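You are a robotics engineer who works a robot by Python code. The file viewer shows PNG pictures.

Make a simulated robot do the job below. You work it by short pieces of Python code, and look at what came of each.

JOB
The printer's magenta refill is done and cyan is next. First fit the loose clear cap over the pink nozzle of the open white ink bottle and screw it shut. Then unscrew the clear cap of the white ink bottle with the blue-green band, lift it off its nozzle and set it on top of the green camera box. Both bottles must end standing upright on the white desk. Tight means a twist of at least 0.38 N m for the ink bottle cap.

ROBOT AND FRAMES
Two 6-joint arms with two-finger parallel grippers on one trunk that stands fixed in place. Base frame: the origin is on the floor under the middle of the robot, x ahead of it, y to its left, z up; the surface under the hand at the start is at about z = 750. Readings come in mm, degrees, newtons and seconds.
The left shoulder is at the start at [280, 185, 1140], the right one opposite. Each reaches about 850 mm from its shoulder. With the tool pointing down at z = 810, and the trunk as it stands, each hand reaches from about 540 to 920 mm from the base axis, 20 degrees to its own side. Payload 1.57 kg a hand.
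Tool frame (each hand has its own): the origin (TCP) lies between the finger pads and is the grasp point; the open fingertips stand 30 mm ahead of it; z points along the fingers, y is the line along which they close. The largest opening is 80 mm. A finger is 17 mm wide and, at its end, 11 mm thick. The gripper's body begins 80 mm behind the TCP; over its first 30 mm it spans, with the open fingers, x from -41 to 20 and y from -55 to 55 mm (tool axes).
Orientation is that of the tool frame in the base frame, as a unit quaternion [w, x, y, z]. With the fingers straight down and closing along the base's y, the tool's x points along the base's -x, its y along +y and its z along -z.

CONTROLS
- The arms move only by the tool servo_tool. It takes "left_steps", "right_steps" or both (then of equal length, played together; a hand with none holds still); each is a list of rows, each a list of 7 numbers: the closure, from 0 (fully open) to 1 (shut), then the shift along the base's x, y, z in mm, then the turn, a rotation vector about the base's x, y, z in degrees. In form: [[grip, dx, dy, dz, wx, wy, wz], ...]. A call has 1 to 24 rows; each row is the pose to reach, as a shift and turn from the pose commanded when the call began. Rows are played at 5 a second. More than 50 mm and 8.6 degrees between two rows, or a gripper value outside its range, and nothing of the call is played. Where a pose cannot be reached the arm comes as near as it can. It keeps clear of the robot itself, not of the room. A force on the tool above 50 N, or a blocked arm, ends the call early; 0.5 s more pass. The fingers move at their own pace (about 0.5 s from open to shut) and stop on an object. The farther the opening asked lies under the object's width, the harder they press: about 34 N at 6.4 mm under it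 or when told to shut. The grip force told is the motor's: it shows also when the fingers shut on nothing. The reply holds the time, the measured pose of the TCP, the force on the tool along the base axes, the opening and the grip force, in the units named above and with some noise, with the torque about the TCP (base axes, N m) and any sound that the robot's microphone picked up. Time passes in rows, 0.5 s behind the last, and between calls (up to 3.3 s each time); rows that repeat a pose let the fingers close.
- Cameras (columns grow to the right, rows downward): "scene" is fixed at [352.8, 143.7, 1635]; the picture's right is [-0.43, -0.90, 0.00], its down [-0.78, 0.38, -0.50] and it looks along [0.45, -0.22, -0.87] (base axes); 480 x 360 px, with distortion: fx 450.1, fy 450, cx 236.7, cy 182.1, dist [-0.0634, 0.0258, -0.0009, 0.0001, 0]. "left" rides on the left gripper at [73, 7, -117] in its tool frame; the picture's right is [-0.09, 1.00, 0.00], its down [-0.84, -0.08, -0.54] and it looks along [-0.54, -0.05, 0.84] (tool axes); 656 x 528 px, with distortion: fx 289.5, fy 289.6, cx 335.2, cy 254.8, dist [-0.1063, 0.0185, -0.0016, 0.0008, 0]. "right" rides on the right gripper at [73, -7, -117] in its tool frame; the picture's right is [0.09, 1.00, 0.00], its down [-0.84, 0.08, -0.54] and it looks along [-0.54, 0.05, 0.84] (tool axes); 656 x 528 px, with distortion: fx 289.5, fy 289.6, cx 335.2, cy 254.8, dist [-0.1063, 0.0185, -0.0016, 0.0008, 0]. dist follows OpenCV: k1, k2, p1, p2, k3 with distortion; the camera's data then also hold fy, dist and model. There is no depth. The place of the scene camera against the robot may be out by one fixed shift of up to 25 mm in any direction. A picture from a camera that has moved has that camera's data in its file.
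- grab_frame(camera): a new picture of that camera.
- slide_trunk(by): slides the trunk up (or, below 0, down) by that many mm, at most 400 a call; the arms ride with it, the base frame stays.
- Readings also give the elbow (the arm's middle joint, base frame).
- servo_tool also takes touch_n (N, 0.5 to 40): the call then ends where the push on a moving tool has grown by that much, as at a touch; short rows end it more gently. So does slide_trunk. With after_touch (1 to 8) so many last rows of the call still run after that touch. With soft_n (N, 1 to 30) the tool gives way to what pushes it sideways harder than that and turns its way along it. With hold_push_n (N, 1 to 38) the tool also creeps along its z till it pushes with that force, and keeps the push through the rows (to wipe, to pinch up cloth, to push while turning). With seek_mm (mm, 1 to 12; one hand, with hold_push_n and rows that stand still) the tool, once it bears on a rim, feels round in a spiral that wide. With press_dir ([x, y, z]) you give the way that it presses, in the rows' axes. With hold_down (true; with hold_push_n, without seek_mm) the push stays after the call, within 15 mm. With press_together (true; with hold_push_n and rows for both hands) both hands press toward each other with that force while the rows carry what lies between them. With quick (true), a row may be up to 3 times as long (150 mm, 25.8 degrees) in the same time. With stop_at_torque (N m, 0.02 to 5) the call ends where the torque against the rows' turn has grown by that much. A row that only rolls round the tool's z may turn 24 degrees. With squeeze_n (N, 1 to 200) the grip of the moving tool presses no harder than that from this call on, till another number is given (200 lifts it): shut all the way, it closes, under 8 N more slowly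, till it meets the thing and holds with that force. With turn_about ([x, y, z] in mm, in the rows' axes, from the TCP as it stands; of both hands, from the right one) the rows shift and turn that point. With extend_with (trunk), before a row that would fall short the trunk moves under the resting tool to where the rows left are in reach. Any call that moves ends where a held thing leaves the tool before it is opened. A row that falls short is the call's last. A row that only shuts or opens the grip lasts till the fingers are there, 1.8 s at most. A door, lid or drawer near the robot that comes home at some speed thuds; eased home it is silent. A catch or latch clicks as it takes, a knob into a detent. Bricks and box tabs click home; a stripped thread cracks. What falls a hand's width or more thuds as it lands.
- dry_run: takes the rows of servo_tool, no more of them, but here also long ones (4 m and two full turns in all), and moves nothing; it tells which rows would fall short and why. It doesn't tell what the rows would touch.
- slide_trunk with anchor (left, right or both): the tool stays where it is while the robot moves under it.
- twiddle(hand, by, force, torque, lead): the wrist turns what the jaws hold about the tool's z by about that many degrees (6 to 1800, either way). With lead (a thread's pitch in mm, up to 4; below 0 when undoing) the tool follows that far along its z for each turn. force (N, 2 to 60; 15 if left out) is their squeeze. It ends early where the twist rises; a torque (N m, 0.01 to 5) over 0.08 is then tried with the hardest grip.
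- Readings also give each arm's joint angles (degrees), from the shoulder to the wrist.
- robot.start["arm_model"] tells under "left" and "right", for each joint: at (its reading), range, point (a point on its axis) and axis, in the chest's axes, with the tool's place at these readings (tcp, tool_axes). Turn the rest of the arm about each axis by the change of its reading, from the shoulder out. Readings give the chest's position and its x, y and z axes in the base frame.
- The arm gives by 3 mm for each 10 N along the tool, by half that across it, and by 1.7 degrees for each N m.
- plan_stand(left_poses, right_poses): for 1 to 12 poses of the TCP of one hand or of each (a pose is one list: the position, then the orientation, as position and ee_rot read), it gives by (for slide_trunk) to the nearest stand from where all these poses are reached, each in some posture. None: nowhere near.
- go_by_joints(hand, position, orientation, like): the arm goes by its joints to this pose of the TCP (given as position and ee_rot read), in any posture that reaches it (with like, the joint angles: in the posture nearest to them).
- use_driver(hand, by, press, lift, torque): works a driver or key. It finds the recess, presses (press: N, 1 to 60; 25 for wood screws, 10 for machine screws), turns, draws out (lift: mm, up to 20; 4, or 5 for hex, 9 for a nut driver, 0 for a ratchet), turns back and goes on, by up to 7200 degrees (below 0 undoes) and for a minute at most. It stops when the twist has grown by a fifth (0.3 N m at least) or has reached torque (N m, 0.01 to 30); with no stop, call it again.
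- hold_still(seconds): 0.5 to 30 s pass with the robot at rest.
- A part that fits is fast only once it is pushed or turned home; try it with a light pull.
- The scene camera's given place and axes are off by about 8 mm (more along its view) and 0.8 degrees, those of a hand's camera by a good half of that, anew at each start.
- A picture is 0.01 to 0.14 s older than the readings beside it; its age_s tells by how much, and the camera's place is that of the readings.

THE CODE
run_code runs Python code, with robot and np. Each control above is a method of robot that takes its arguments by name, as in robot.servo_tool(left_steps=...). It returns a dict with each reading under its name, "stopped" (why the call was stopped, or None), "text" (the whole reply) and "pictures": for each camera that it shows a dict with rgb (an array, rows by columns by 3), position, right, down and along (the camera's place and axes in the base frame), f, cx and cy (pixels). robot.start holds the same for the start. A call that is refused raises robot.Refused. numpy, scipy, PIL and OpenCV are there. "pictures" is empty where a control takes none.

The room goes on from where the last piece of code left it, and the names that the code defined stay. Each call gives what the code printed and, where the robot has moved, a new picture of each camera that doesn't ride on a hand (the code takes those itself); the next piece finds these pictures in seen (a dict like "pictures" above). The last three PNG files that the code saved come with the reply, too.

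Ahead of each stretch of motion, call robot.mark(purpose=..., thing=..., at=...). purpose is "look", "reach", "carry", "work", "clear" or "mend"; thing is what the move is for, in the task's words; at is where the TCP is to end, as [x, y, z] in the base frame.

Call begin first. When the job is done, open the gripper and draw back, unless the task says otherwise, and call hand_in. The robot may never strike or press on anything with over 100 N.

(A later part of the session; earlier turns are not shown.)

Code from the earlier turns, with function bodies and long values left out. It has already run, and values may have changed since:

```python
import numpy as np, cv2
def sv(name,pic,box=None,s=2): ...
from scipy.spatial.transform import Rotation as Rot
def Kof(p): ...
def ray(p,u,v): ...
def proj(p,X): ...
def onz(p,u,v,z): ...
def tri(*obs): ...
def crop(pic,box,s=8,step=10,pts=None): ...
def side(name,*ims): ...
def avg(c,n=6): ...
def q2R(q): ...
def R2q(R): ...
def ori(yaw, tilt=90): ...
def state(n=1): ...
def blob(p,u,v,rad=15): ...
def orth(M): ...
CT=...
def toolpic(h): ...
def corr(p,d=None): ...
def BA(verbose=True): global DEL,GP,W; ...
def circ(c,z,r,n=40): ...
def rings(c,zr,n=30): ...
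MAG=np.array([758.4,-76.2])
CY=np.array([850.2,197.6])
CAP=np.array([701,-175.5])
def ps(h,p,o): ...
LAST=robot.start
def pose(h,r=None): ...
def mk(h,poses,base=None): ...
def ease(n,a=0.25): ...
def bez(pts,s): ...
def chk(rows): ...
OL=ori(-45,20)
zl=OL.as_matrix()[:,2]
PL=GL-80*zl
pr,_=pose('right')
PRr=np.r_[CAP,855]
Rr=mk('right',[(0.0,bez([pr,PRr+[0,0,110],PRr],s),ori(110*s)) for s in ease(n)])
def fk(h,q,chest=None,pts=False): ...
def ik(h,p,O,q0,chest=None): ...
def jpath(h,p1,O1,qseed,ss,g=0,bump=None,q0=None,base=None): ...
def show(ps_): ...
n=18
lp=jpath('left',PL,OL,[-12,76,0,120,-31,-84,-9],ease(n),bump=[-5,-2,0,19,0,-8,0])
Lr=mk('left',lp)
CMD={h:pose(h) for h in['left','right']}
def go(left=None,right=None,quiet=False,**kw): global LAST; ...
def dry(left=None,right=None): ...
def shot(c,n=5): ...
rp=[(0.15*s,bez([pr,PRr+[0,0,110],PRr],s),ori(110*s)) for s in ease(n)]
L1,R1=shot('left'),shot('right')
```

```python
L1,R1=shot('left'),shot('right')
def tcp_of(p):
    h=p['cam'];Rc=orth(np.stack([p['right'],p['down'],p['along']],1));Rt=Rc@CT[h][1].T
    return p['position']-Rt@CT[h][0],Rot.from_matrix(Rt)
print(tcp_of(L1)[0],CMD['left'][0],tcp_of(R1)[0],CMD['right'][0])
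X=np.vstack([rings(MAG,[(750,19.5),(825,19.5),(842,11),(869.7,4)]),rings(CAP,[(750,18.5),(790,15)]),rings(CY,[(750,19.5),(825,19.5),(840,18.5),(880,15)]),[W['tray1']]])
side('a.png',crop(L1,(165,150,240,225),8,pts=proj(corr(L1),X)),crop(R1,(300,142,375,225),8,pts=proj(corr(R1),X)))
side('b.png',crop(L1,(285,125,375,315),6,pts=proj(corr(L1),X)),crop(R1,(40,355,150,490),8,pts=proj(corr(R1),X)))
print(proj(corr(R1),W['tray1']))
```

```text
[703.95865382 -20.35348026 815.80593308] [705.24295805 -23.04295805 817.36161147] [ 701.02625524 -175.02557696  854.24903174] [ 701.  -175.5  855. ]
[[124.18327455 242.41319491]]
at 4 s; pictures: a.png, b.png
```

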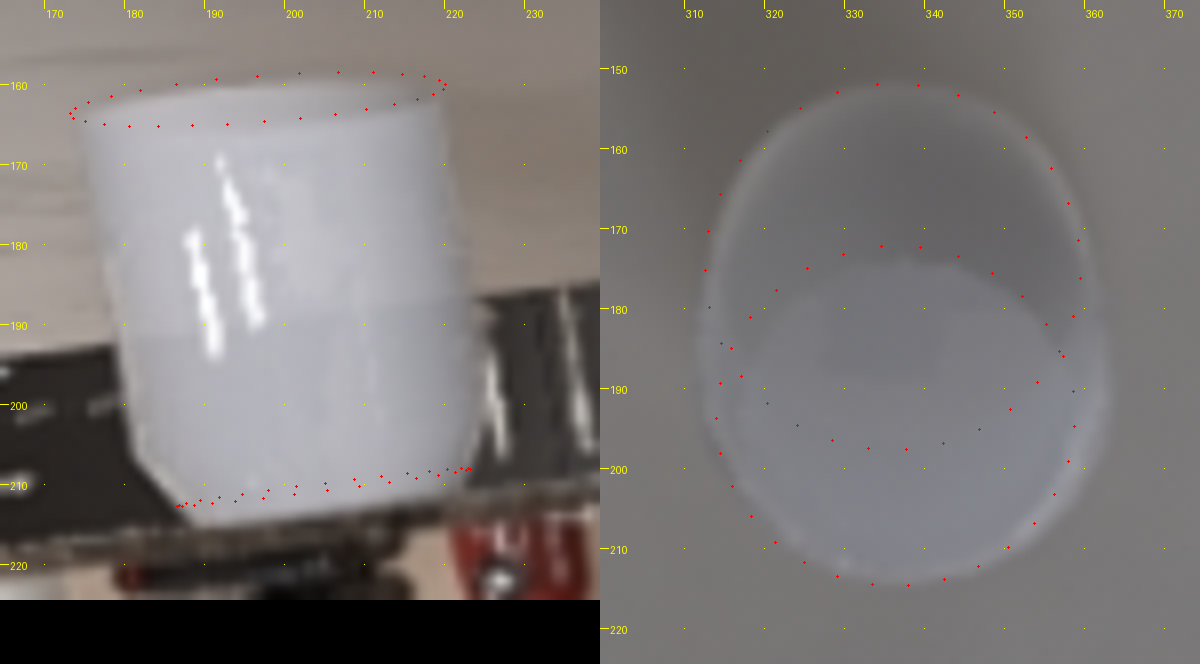

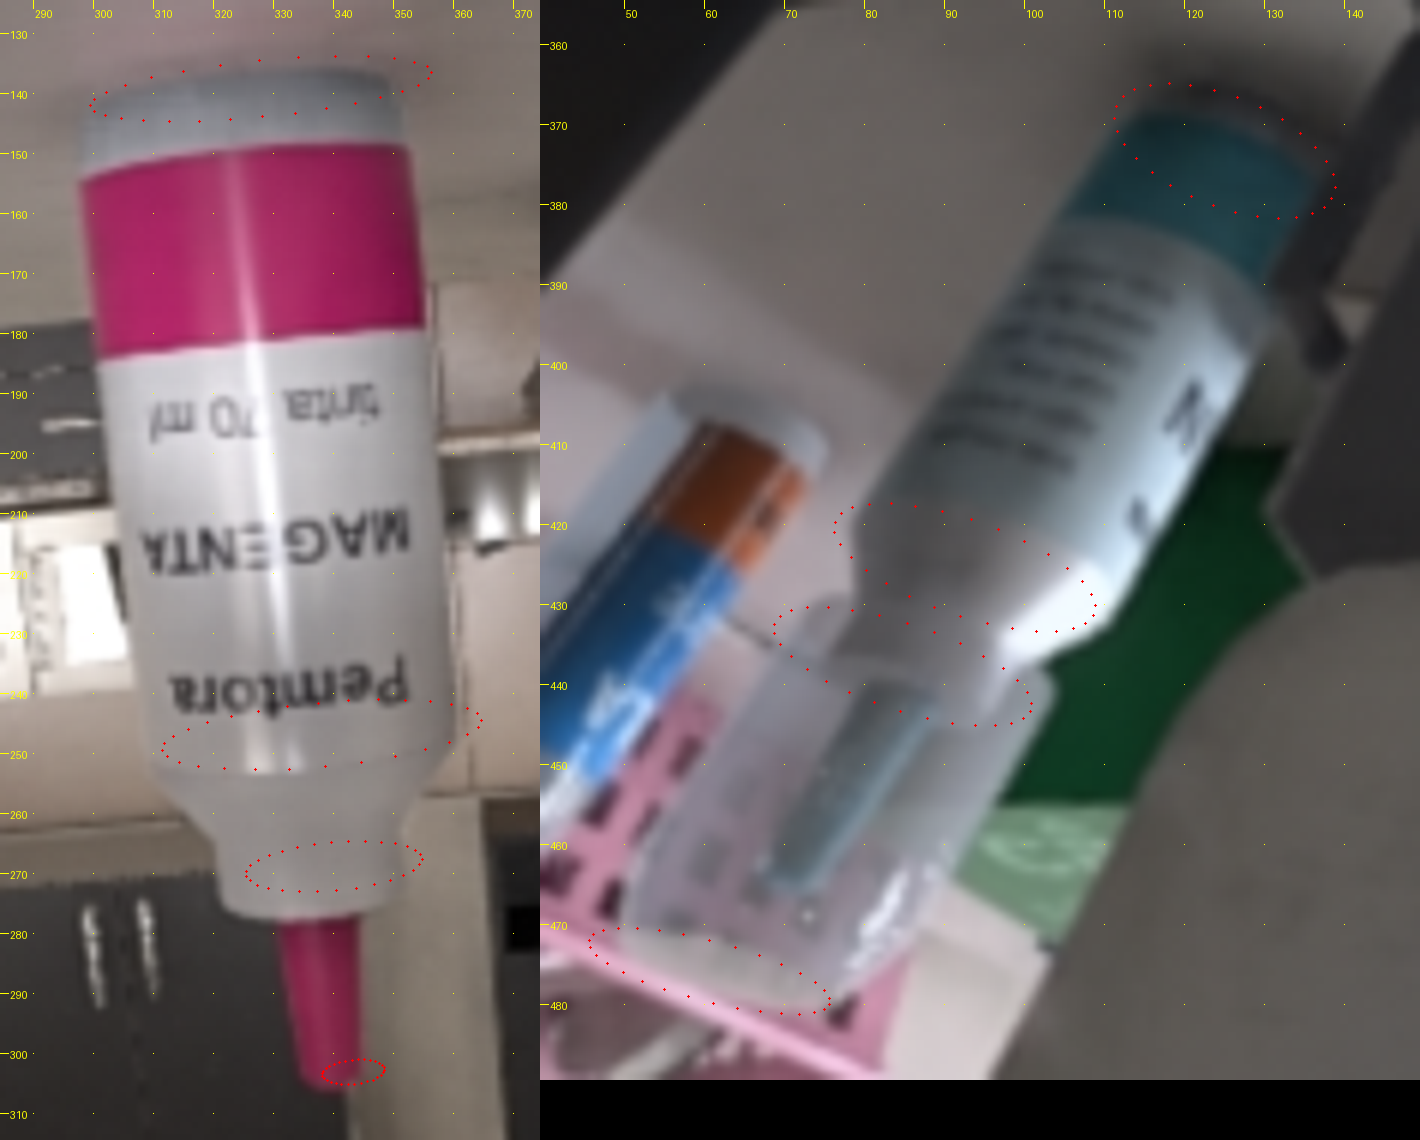

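```python
CMD['left']=tcp_of(L1);CMD['right']=tcp_of(R1)
print((CMD['left'][1]*OL.inv()).as_rotvec(degrees=True),(CMD['right'][1]*ori(110).inv()).as_rotvec(degrees=True))
def lateral(p,u,v,c):
    o,d=ray(corr(p),u,v);t=(np.array(c[:2])-o[:2])@d[:2]/(d[:2]@d[:2]);return o+t*d
for uv in[(325.2,152),(328,182),(333.6,245),(337.7,279),(339.4,303)]: print(lateral(L1,*uv,MAG).round(1))
MAGL=lateral(L1,330.6,212,MAG)[:2]
CAPR=CAP+0.7*ori(110).as_matrix()[:2,1]
GL=np.r_[MAGL,790];GR=np.r_[CAPR,788]
print(GL,GR)
pl=CMD['left'][0];pr=CMD['right'][0];ss=ease(7,0.35)
lp=[(0.2*s,bez([pl,GL-40*zl,GL],s),OL) for s in ss]+[(1,GL,OL)]*2
rp=[(0.15+0.1*s,bez([pr,GR+[0,0,35],GR],s),ori(110)) for s in ss]+[(1,GR,ori(110))]*2
dry(lp,rp)
r=go(lp,rp,squeeze_n=15)
L2,R2=shot('left'),shot('right')
sv('l.png',L2);sv('r.png',R2)
```

```text
[-0.10271462 -0.02066867 -0.10136922] [-0.08151923  0.07696717  0.00989743]
[756.3 -78.  758. ]
[756.3 -78.1 778.4]
[756.  -78.3 823.6]
[756.5 -77.9 849.8]
[756.1 -78.2 869.2]
[756.13511092 -78.20349048 790.        ] [ 700.34221517 -175.7394141   788.        ]
left (np.float64(15.8), np.float64(0.1))
right (np.float64(12.9), np.float64(0.1))
every row is in reach
time: 8.1
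left_position: [758.9, -78.9, 790.1]
left_ee_rot: [0.53, 0.313, 0.758, -0.218]
left_wrist_force: [0.0, 0.0, 1.6]
left_mean force: [-0.06, 0.11, 0.74]
left_moment: [0.02, -0.01, 0.03]
left_finger_gap: 38.6
left_grasp_force: 13.4
left_joint angles: [-19.4, 80.3, 0.0, 103.0, -25.0, -72.9, -1.6]
left_elbow: [589.3, 77.3, 1158.2]
right_position: [700.1, -176.9, 787.7]
right_ee_rot: [0.002, 0.819, -0.573, -0.002]
right_wrist_force: [-0.4, -0.3, 0.1]
right_mean force: [-0.05, 0.01, 0.12]
right_moment: [-0.02, 0.04, 0.0]
right_finger_gap: 33.8
right_grasp_force: 13.6
right_joint angles: [-1.2, 58.8, 0.0, 103.6, -0.2, 17.8, -108.6]
right_elbow: [578.8, -176.7, 1280.0]
left joints allow a turn about the tool's z of: [170.0, -170.0]
right joints allow a turn about the tool's z of: [280.0, -60.0]
trunk travel left (down, up): [-735.0, 255.0]
chest position: [281.2, 0.0, 1138.2]
chest axes: [[1.0, 0.0, -0.0001], [0.0, 1.0, 0.0], [0.0001, 0.0, 1.0]]
at 8 s; pictures: scene, l.png, r.png
```

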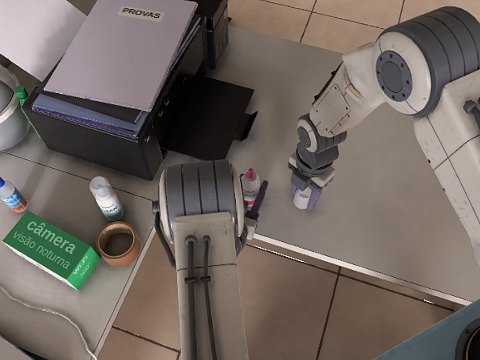

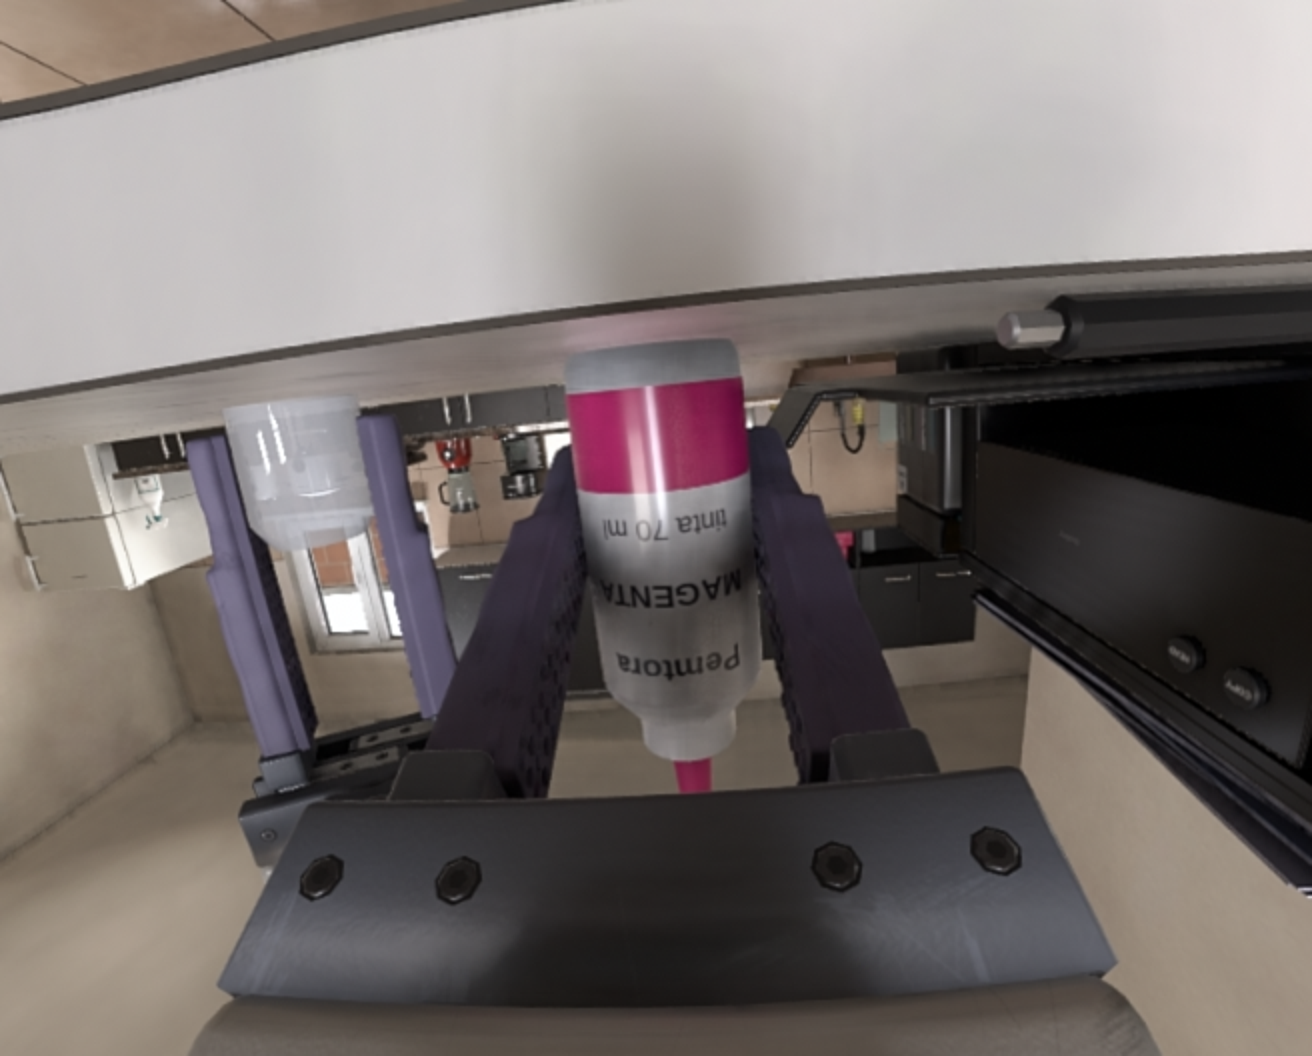

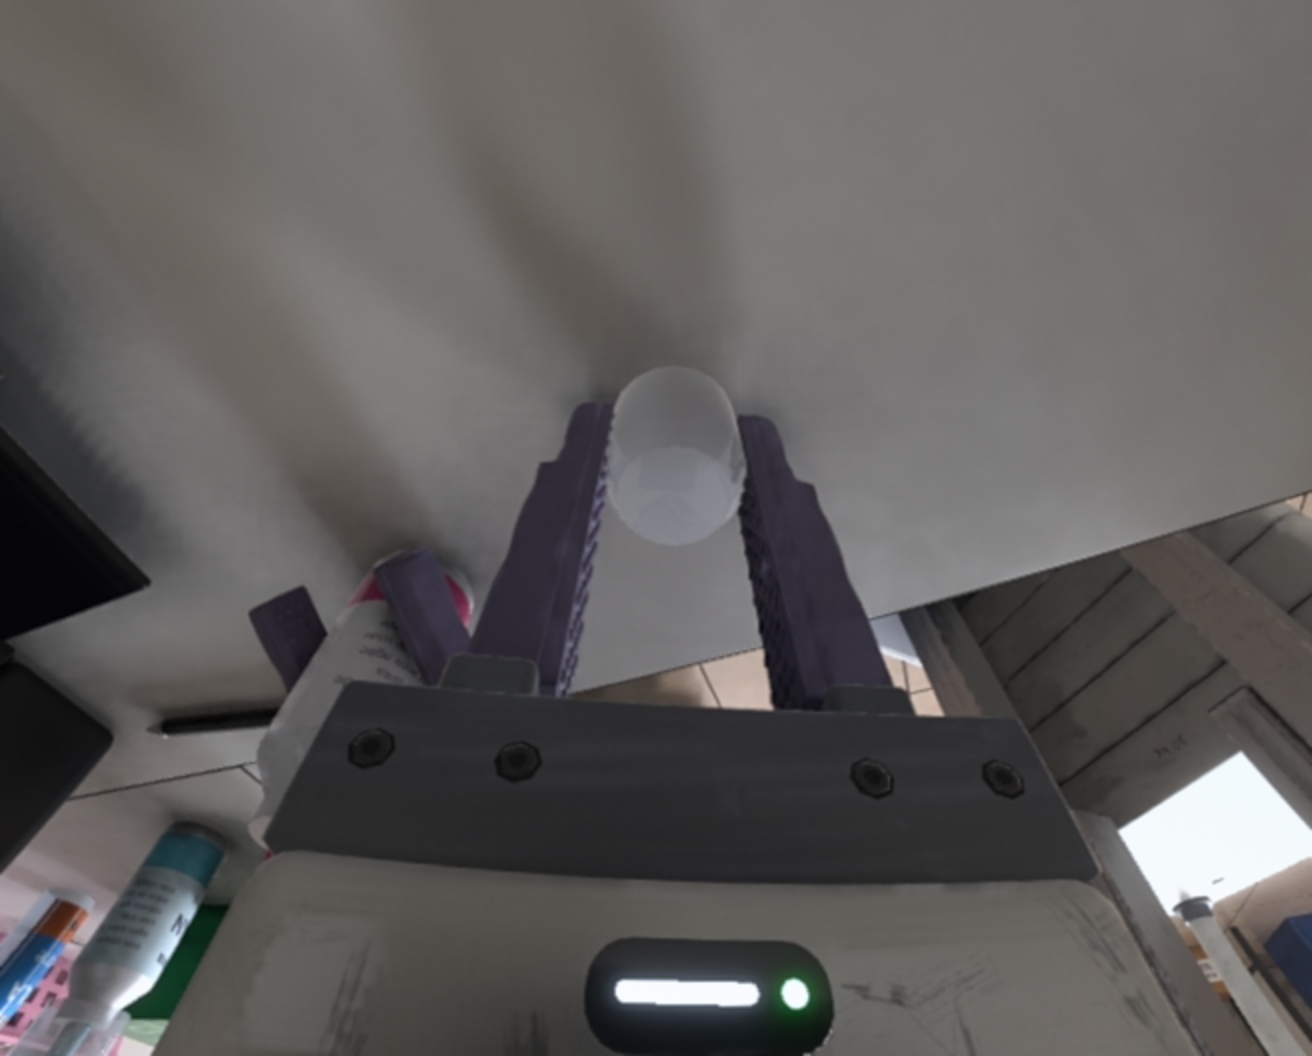

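```python
print(tcp_of(L2)[0],tcp_of(R2)[0])
TR=corr(toolpic('right'));TL=corr(toolpic('left'))
def edge_pts(pic,segs,ch=None):
    g=pic['rgb'].astype(np.float32);out=[]
    from scipy.ndimage import map_coordinates
    for a,b in segs:
        t=np.linspace(0,1,61)[:,None];Q=np.array(a)*(1-t)+np.array(b)*t
        v=np.stack([map_coordinates(g[...,c],[Q[:,1],Q[:,0]],order=3) for c in range(3)],1)
        d=np.linalg.norm(v[6:]-v[:-6],axis=1);out.append(Q[3+d.argmax()])
    return np.array(out)
Xc=rings([0,0],[(37,17.5),(2,17.5),(-4,14)],48)
MB=tcp_of(L2)[0][:2]
Xb=rings(MB,[(751,19.5),(826,19.5),(846,11)],48)
pR,OR=tcp_of(R2)
side('a.png',crop(R2,(290,172,385,282),8,pts=proj(TR,Xc)),crop(L2,(90,188,205,285),7,pts=proj(corr(L2),pR+OR.apply(Xc))))
side('b.png',crop(L2,(270,160,395,400),5,pts=proj(corr(L2),Xb)),crop(R2,(115,265,245,435),6,pts=proj(corr(R2),Xb)))
```

```text
[758.44814603 -77.98077731 788.99406859] [ 701.44086995 -176.64621414  788.08767379]
at 8 s; pictures: a.png, b.png
```

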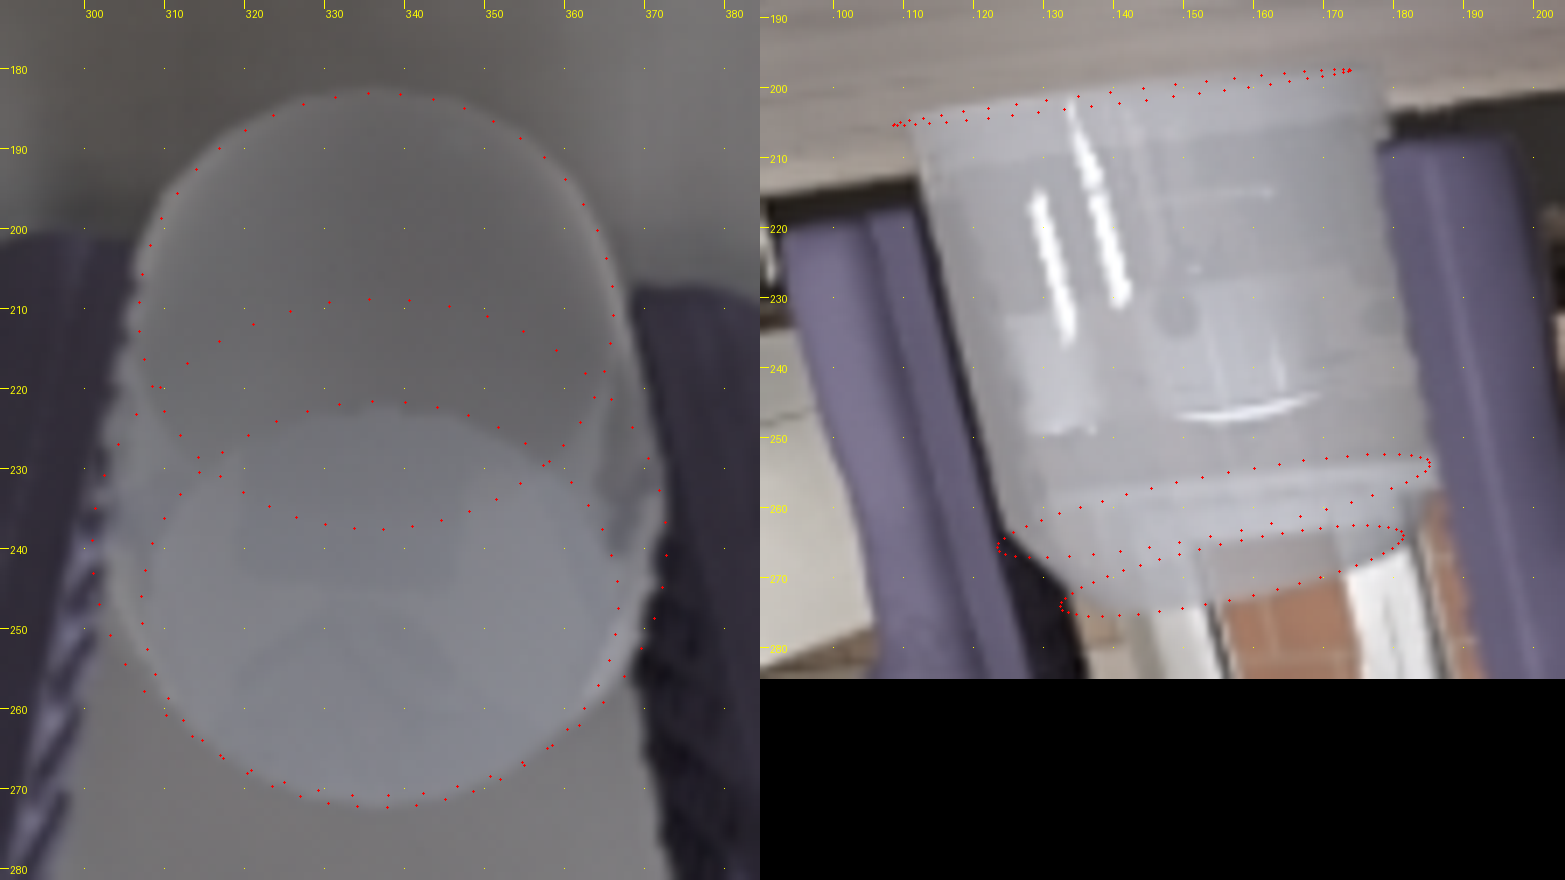

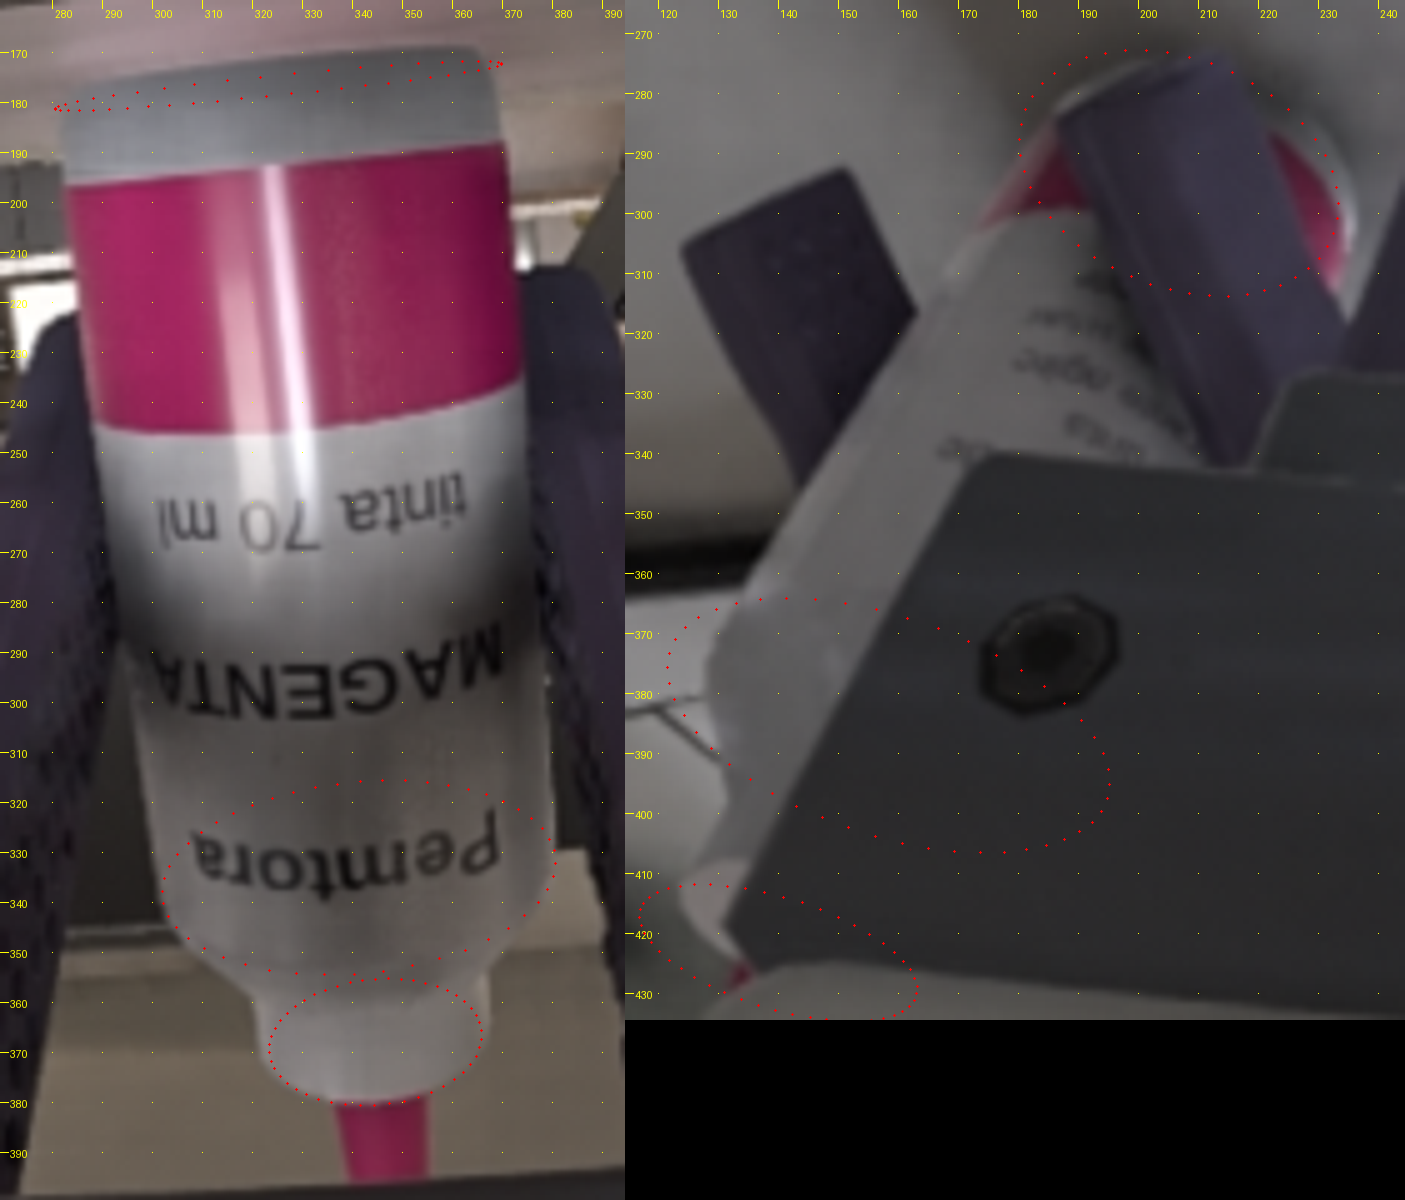

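```python
T1=np.array([756,-78.5,918.]);p0=CMD['right'][0]
rp=[(1,bez([p0,p0+[0,0,130],T1+[-22,-38,35],T1],s),ori(110+66*s**1.15)) for s in ease(13)]
for g,p,O in rp: print(p.round(),np.linalg.norm(p[:2]-T1[:2]).round())
dry(right=rp)
robot.mark(purpose='carry',thing='loose clear cap onto the pink nozzle',at=[756,-78.5,880])
r=go(right=rp)
L3,R3=shot('left'),shot('right')
sv('l.png',L3);sv('r.png',R3)
```

```text
[ 700. -176.  799.] 112.0
[ 701. -174.  819.] 111.0
[ 703. -171.  847.] 106.0
[ 707. -165.  872.] 99.0
[ 711. -157.  893.] 90.0
[ 717. -147.  909.] 79.0
[ 723. -136.  920.] 66.0
[ 730. -124.  927.] 52.0
[ 737. -112.  931.] 38.0
[ 744. -100.  930.] 24.0
[750. -89. 925.] 12.0
[754. -82. 921.] 4.0
[756. -78. 918.] 0.0
right (np.float64(27.7), np.float64(6.9))
every row is in reach
time: 11.2
left_position: [759.1, -79.0, 790.1]
left_ee_rot: [0.53, 0.313, 0.758, -0.218]
left_wrist_force: [0.6, -0.5, 0.7]
left_moment: [0.02, 0.03, 0.0]
left_finger_gap: 38.6
left_grasp_force: 12.8
left_joint angles: [-19.4, 80.3, 0.0, 102.9, -25.0, -72.9, -1.5]
left_elbow: [589.3, 77.3, 1158.2]
right_position: [756.8, -80.3, 918.6]
right_ee_rot: [-0.001, 0.999, -0.037, -0.001]
right_wrist_force: [-0.4, 0.7, 1.0]
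right_moment: [0.0, 0.0, -0.01]
right_finger_gap: 33.8
right_grasp_force: 13.6
right_joint angles: [-12.3, 47.6, 0.0, 90.3, 0.2, 42.2, -163.5]
right_elbow: [541.0, -127.8, 1337.5]
right joints allow a turn about the tool's z of: [330.0, -10.0]
trunk travel left (down, up): [-735.0, 255.0]
chest position: [281.2, 0.0, 1138.2]
chest axes: [[1.0, 0.0, -0.0001], [0.0, 1.0, 0.0], [0.0001, 0.0, 1.0]]
at 11 s; pictures: scene, l.png, r.png
```

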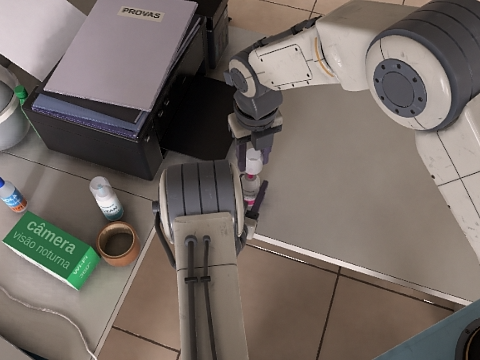

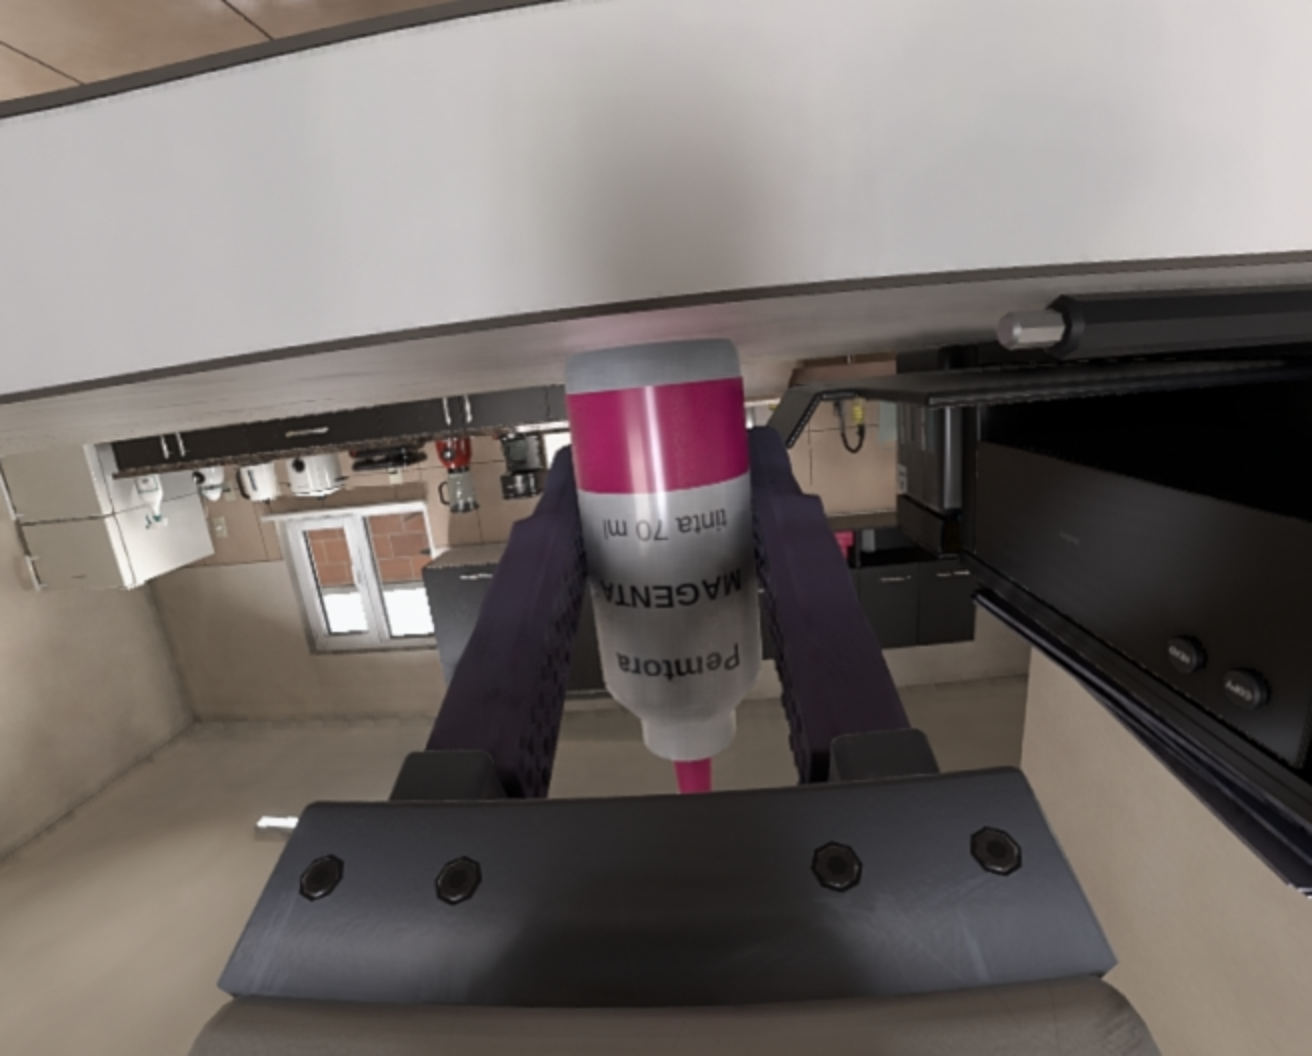

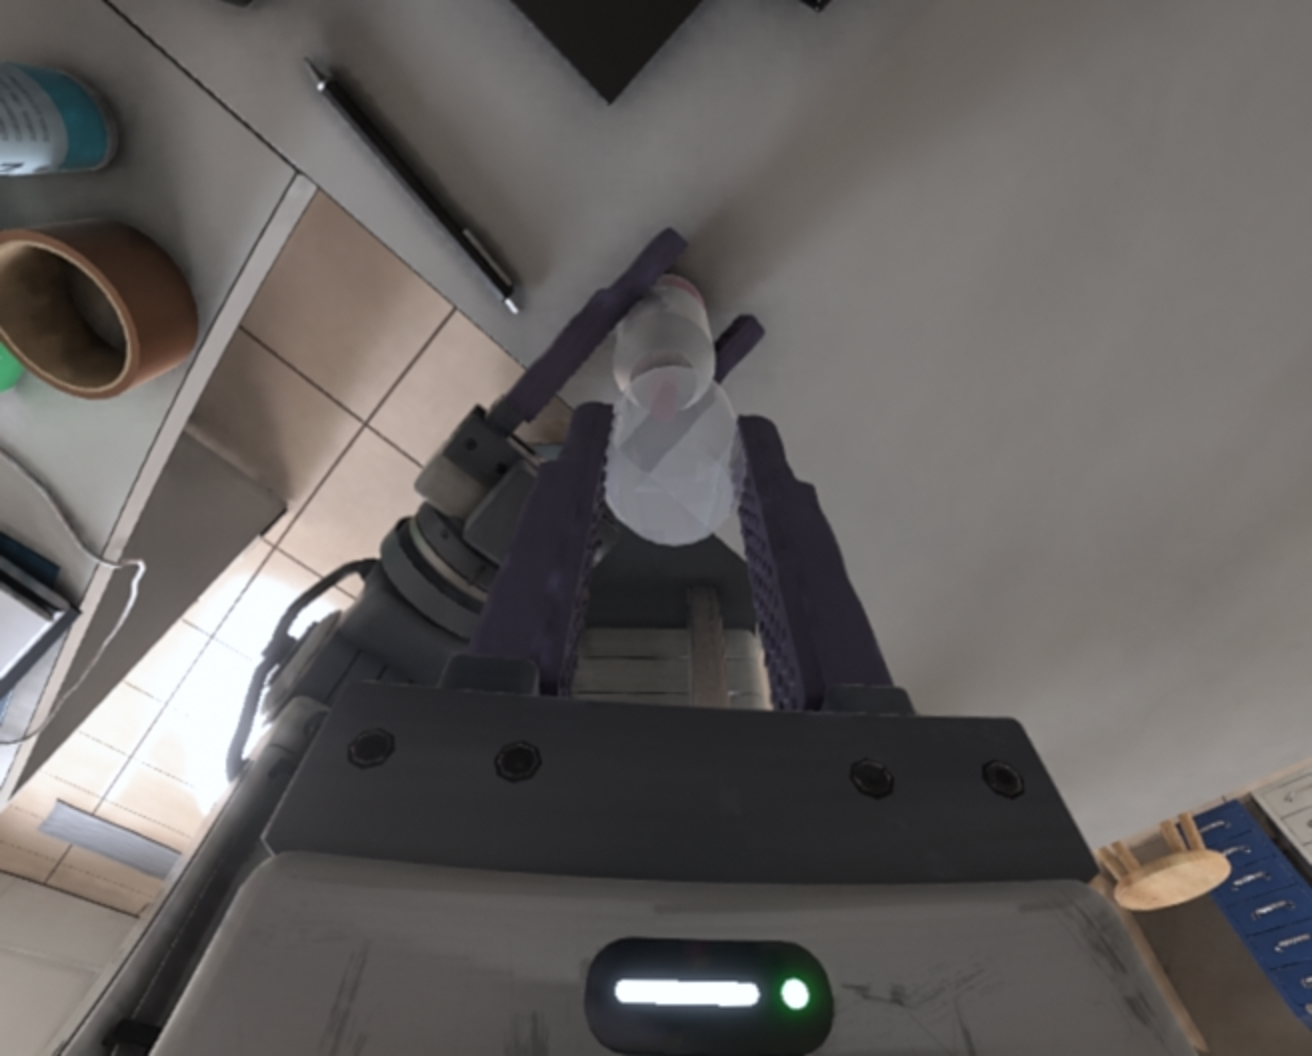

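```python
R3=shot('right',8);p3,O3=tcp_of(R3);print(p3,O3.as_matrix()[:,2])
def enh(p,g=2.2,m=110):
    q=dict(p);q['rgb']=np.clip((p['rgb'].astype(float)-m)*g+128,0,255).astype(np.uint8);return q
BOT=[(751,19.5),(826,19.5),(846,11.3),(870,3.7)]
c=p3[:2]+[0,3]
S3=shot('scene',8)
side('a.png',crop(enh(R3),(295,128,375,222),9),crop(enh(R3),(295,128,375,222),9,pts=proj(corr(R3),rings(c,BOT,36))))
side('b.png',crop(S3,(225,135,280,220),10))
print(proj(corr(R3),W['tray1']))
```

```text
[758.51483996 -80.23732848 918.20071063] [-1.40128437e-03  7.87371893e-04 -9.99998708e-01]
[[303.34622131  51.06827188]]
at 11 s; pictures: a.png, b.png
```

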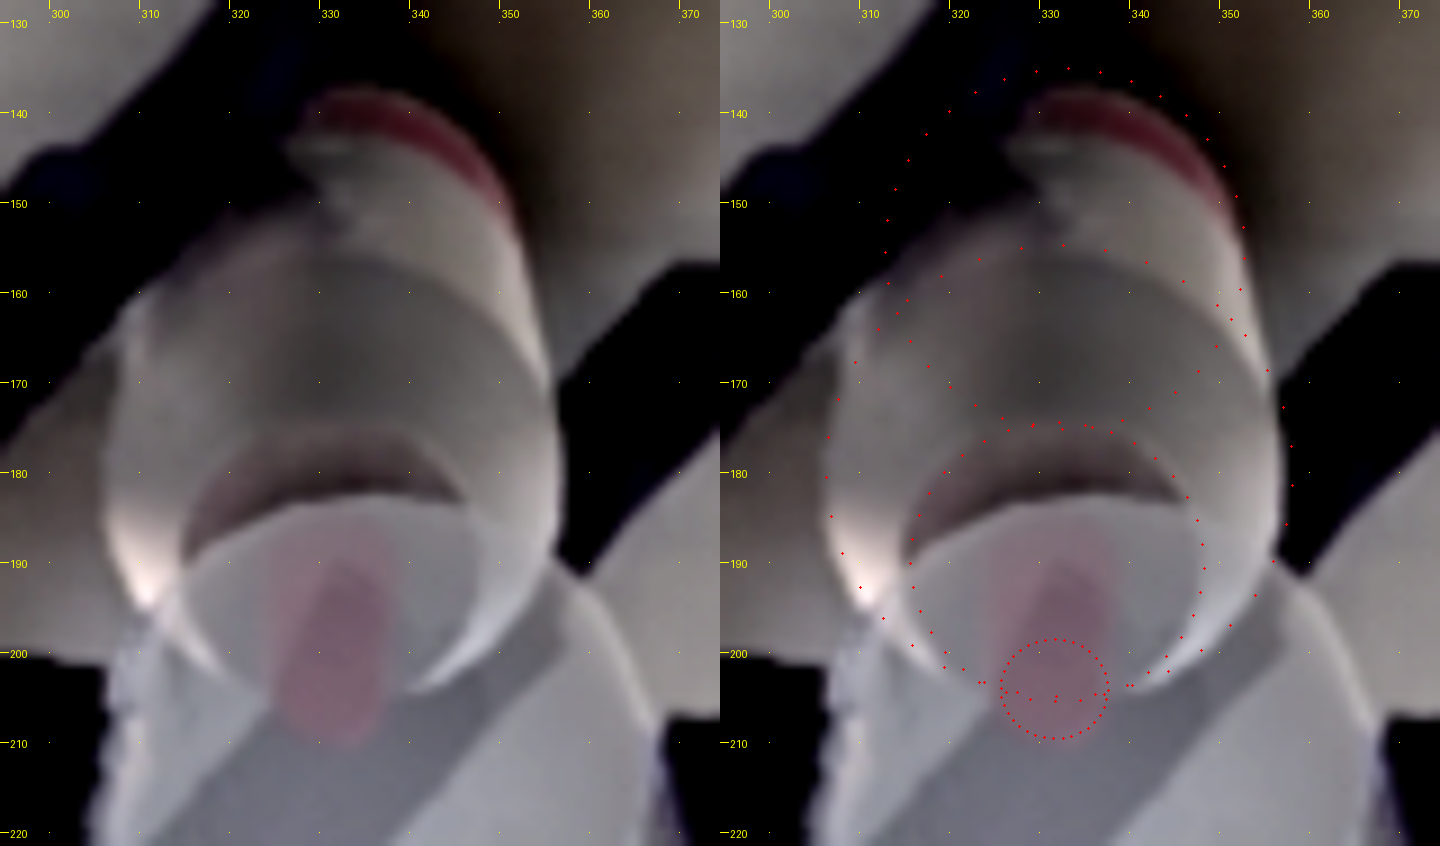

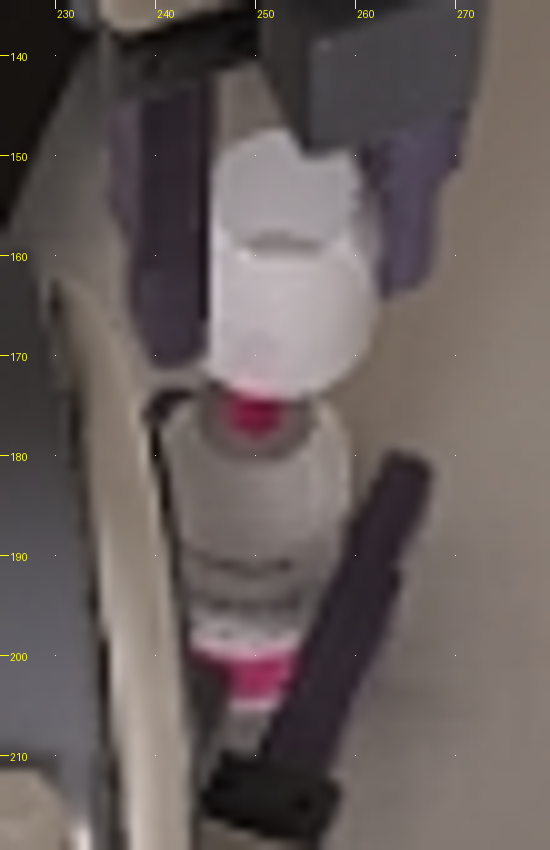

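```python
p0=CMD['right'][0];O=CMD['right'][1]
rp=[(1,p0+[-0.3*a,3.4*a,-dz],O) for a,dz in[(0.6,4),(1,9),(1,14),(1,19),(1,24),(1,28),(1,31),(1,33),(1,35),(1,37),(1,38.5),(1,40),(1,41.5),(1,43),(1,44.5)]]
r=go(right=rp,touch_n=3)
L4,R4=shot('left'),shot('right',8)
p4,O4=tcp_of(R4);print(p4)
side('a.png',crop(L4,(270,300,420,400),6),crop(enh(R4),(295,150,380,280),7,pts=proj(corr(R4),rings(p4[:2],BOT,36))))
```

```text
time: 14.5
left_position: [759.3, -78.5, 790.2]
left_ee_rot: [0.529, 0.314, 0.758, -0.218]
left_wrist_force: [-0.3, 0.6, 0.3]
left_moment: [0.01, 0.04, 0.01]
left_finger_gap: 38.6
left_grasp_force: 12.5
left_joint angles: [-19.3, 80.3, 0.0, 103.0, -25.1, -72.8, -1.6]
left_elbow: [590.5, 73.9, 1161.9]
right_position: [754.6, -75.6, 880.0]
right_ee_rot: [0.0, 0.999, -0.032, -0.001]
right_wrist_force: [0.5, -1.1, 0.9]
right_moment: [-0.06, 0.01, -0.06]
right_finger_gap: 33.8
right_grasp_force: 13.3
right_joint angles: [-12.8, 52.3, 0.0, 89.8, 0.1, 38.0, -163.4]
right_elbow: [555.2, -122.7, 1314.4]
right joints allow a turn about the tool's z of: [330.0, -10.0]
trunk travel left (down, up): [-735.0, 255.0]
chest position: [281.2, 0.0, 1138.1]
chest axes: [[1.0, 0.0, 0.0], [0.0, 1.0, 0.0], [0.0, 0.0, 1.0]]
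stopped in row 14 (right hand): the force on the tool changed by as much as was asked; the commanded pose now lies on the row's line, as far along as the tool got
[757.43065872 -75.05708677 880.12539561]
at 15 s; pictures: scene, a.png
```

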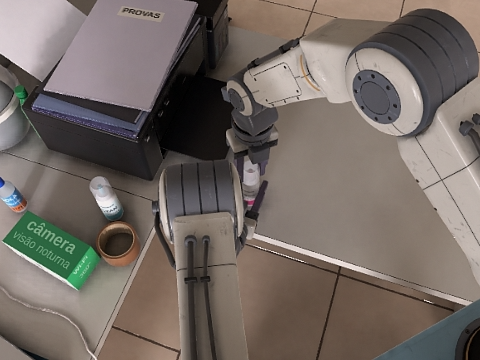

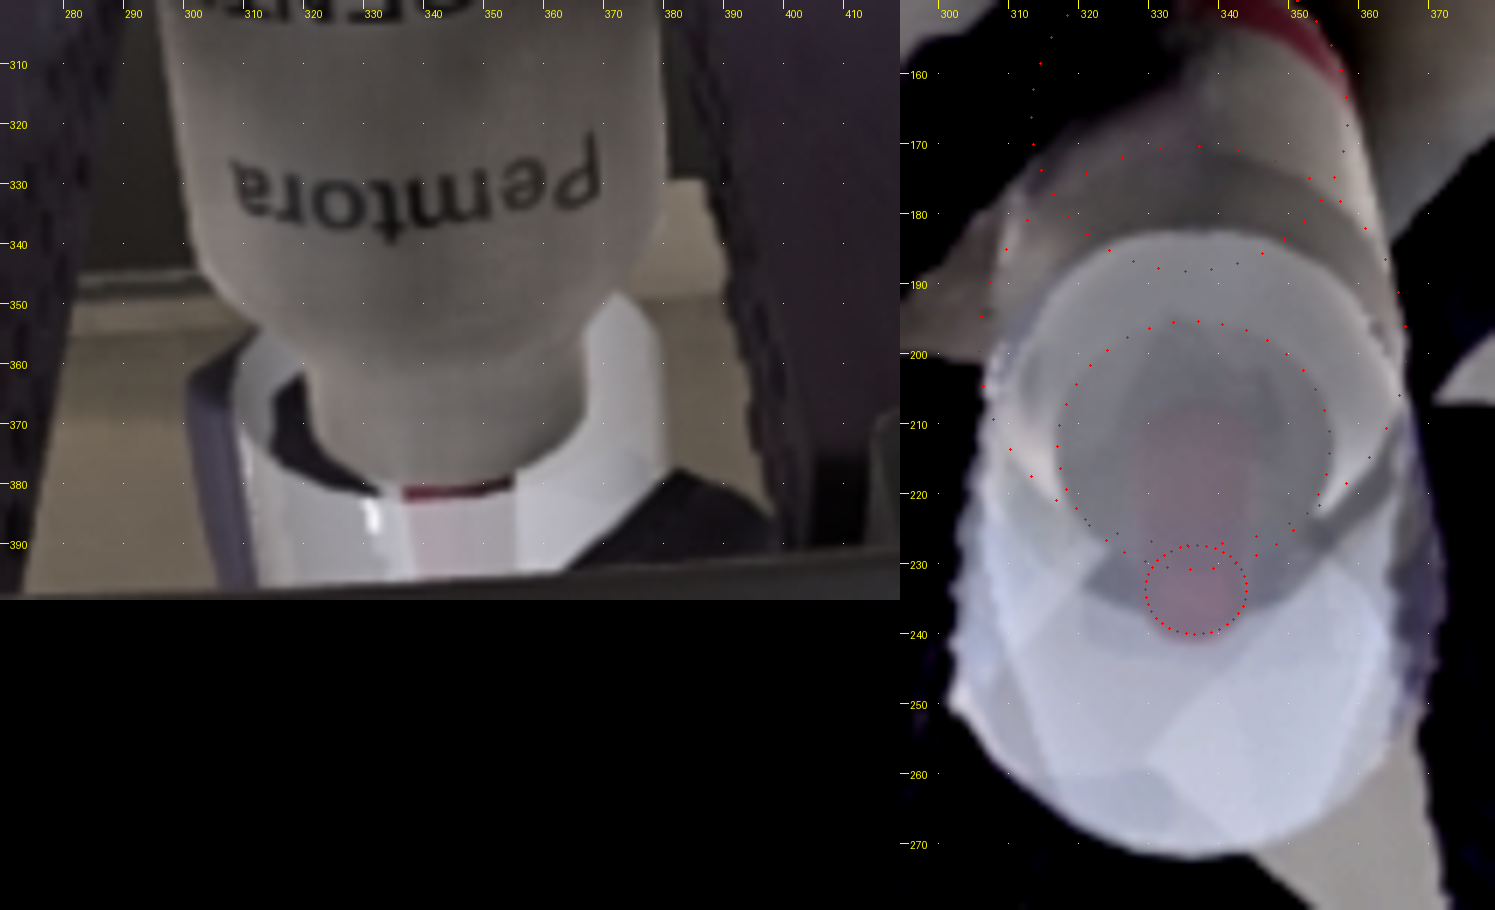

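```python
robot.mark(purpose='work',thing='screw the clear cap shut on the magenta ink bottle',at=[756,-76,877])
r=go(left=[(1,*CMD['left'])],right=[(1,*CMD['right'])],squeeze_n=26,quiet=True)
print({k:r[k] for k in r if 'force' in k or 'gap' in k or 'moment' in k})
p0,O=CMD['right']
ang=np.cumsum([8,14]+[18]*12+[12,10]+[8]*8)
print(ang[-1])
Rz=lambda a:Rot.from_euler('z',a,degrees=True)
rp=[(1,p0,Rz(-a)*O) for a in ang]
dry(right=rp)
r=go(right=rp,hold_push_n=4,stop_at_torque=0.22)
L5,R5=shot('left'),shot('right')
sv('l.png',L5,s=1.5);sv('r.png',R5,s=1.5)
```

```text
{'left_wrist_force': [0.2, -0.1, 0.2], 'left_mean force': [0.12, 0.61, 0.99], 'left_moment': [0.03, 0.05, 0.04], 'left_finger_gap': 38.3, 'left_grasp_force': 26.6, 'right_wrist_force': [-0.4, -0.3, 0.2], 'right_mean force': [0.11, -0.59, 0.27], 'right_moment': [0.0, 0.03, 0.02], 'right_finger_gap': 33.6, 'right_grasp_force': 26.5}
324
right (np.float64(0.0), np.float64(18.0))
right hand would fall short: row 11, 12, 13, 14, 15, 16, 17, 18, 19, 20, 21, 22, 23, 24 (row 11: joint 6 at its end (1 is at the shoulder); short by 1.0 mm and 165.0 degrees; another posture of the arm reaches the last pose; with extend_with the robot looks for a place from which the rows are in reach)
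time: 17.9
left_position: [759.2, -78.7, 790.1]
left_ee_rot: [0.528, 0.312, 0.759, -0.217]
left_wrist_force: [1.1, -0.9, -0.5]
left_moment: [-0.02, 0.0, 0.32]
left_finger_gap: 38.3
left_grasp_force: 25.8
left_joint angles: [-19.4, 80.2, 0.0, 103.0, -24.7, -72.7, -1.5]
left_elbow: [593.3, 75.1, 1160.3]
right_position: [756.3, -76.1, 878.1]
right_ee_rot: [0.002, -0.085, 0.996, -0.001]
right_wrist_force: [-0.3, 1.8, 1.5]
right_moment: [0.17, 0.06, -0.29]
right_finger_gap: 33.6
right_grasp_force: 26.1
right_joint angles: [-13.0, 52.3, 0.0, 90.3, -0.1, 37.2, 3.2]
right_elbow: [555.2, -122.7, 1314.4]
right joints allow a turn about the tool's z of: [170.0, -170.0]
trunk travel left (down, up): [-735.0, 255.0]
chest position: [281.1, 0.0, 1138.2]
chest axes: [[1.0, 0.0, 0.0], [0.0, 1.0, 0.0], [0.0, 0.0, 1.0]]
stopped in row 12 (right hand): the torque grew by the amount asked; the commanded pose is now the measured one
at 18 s; pictures: scene, l.png, r.png
```

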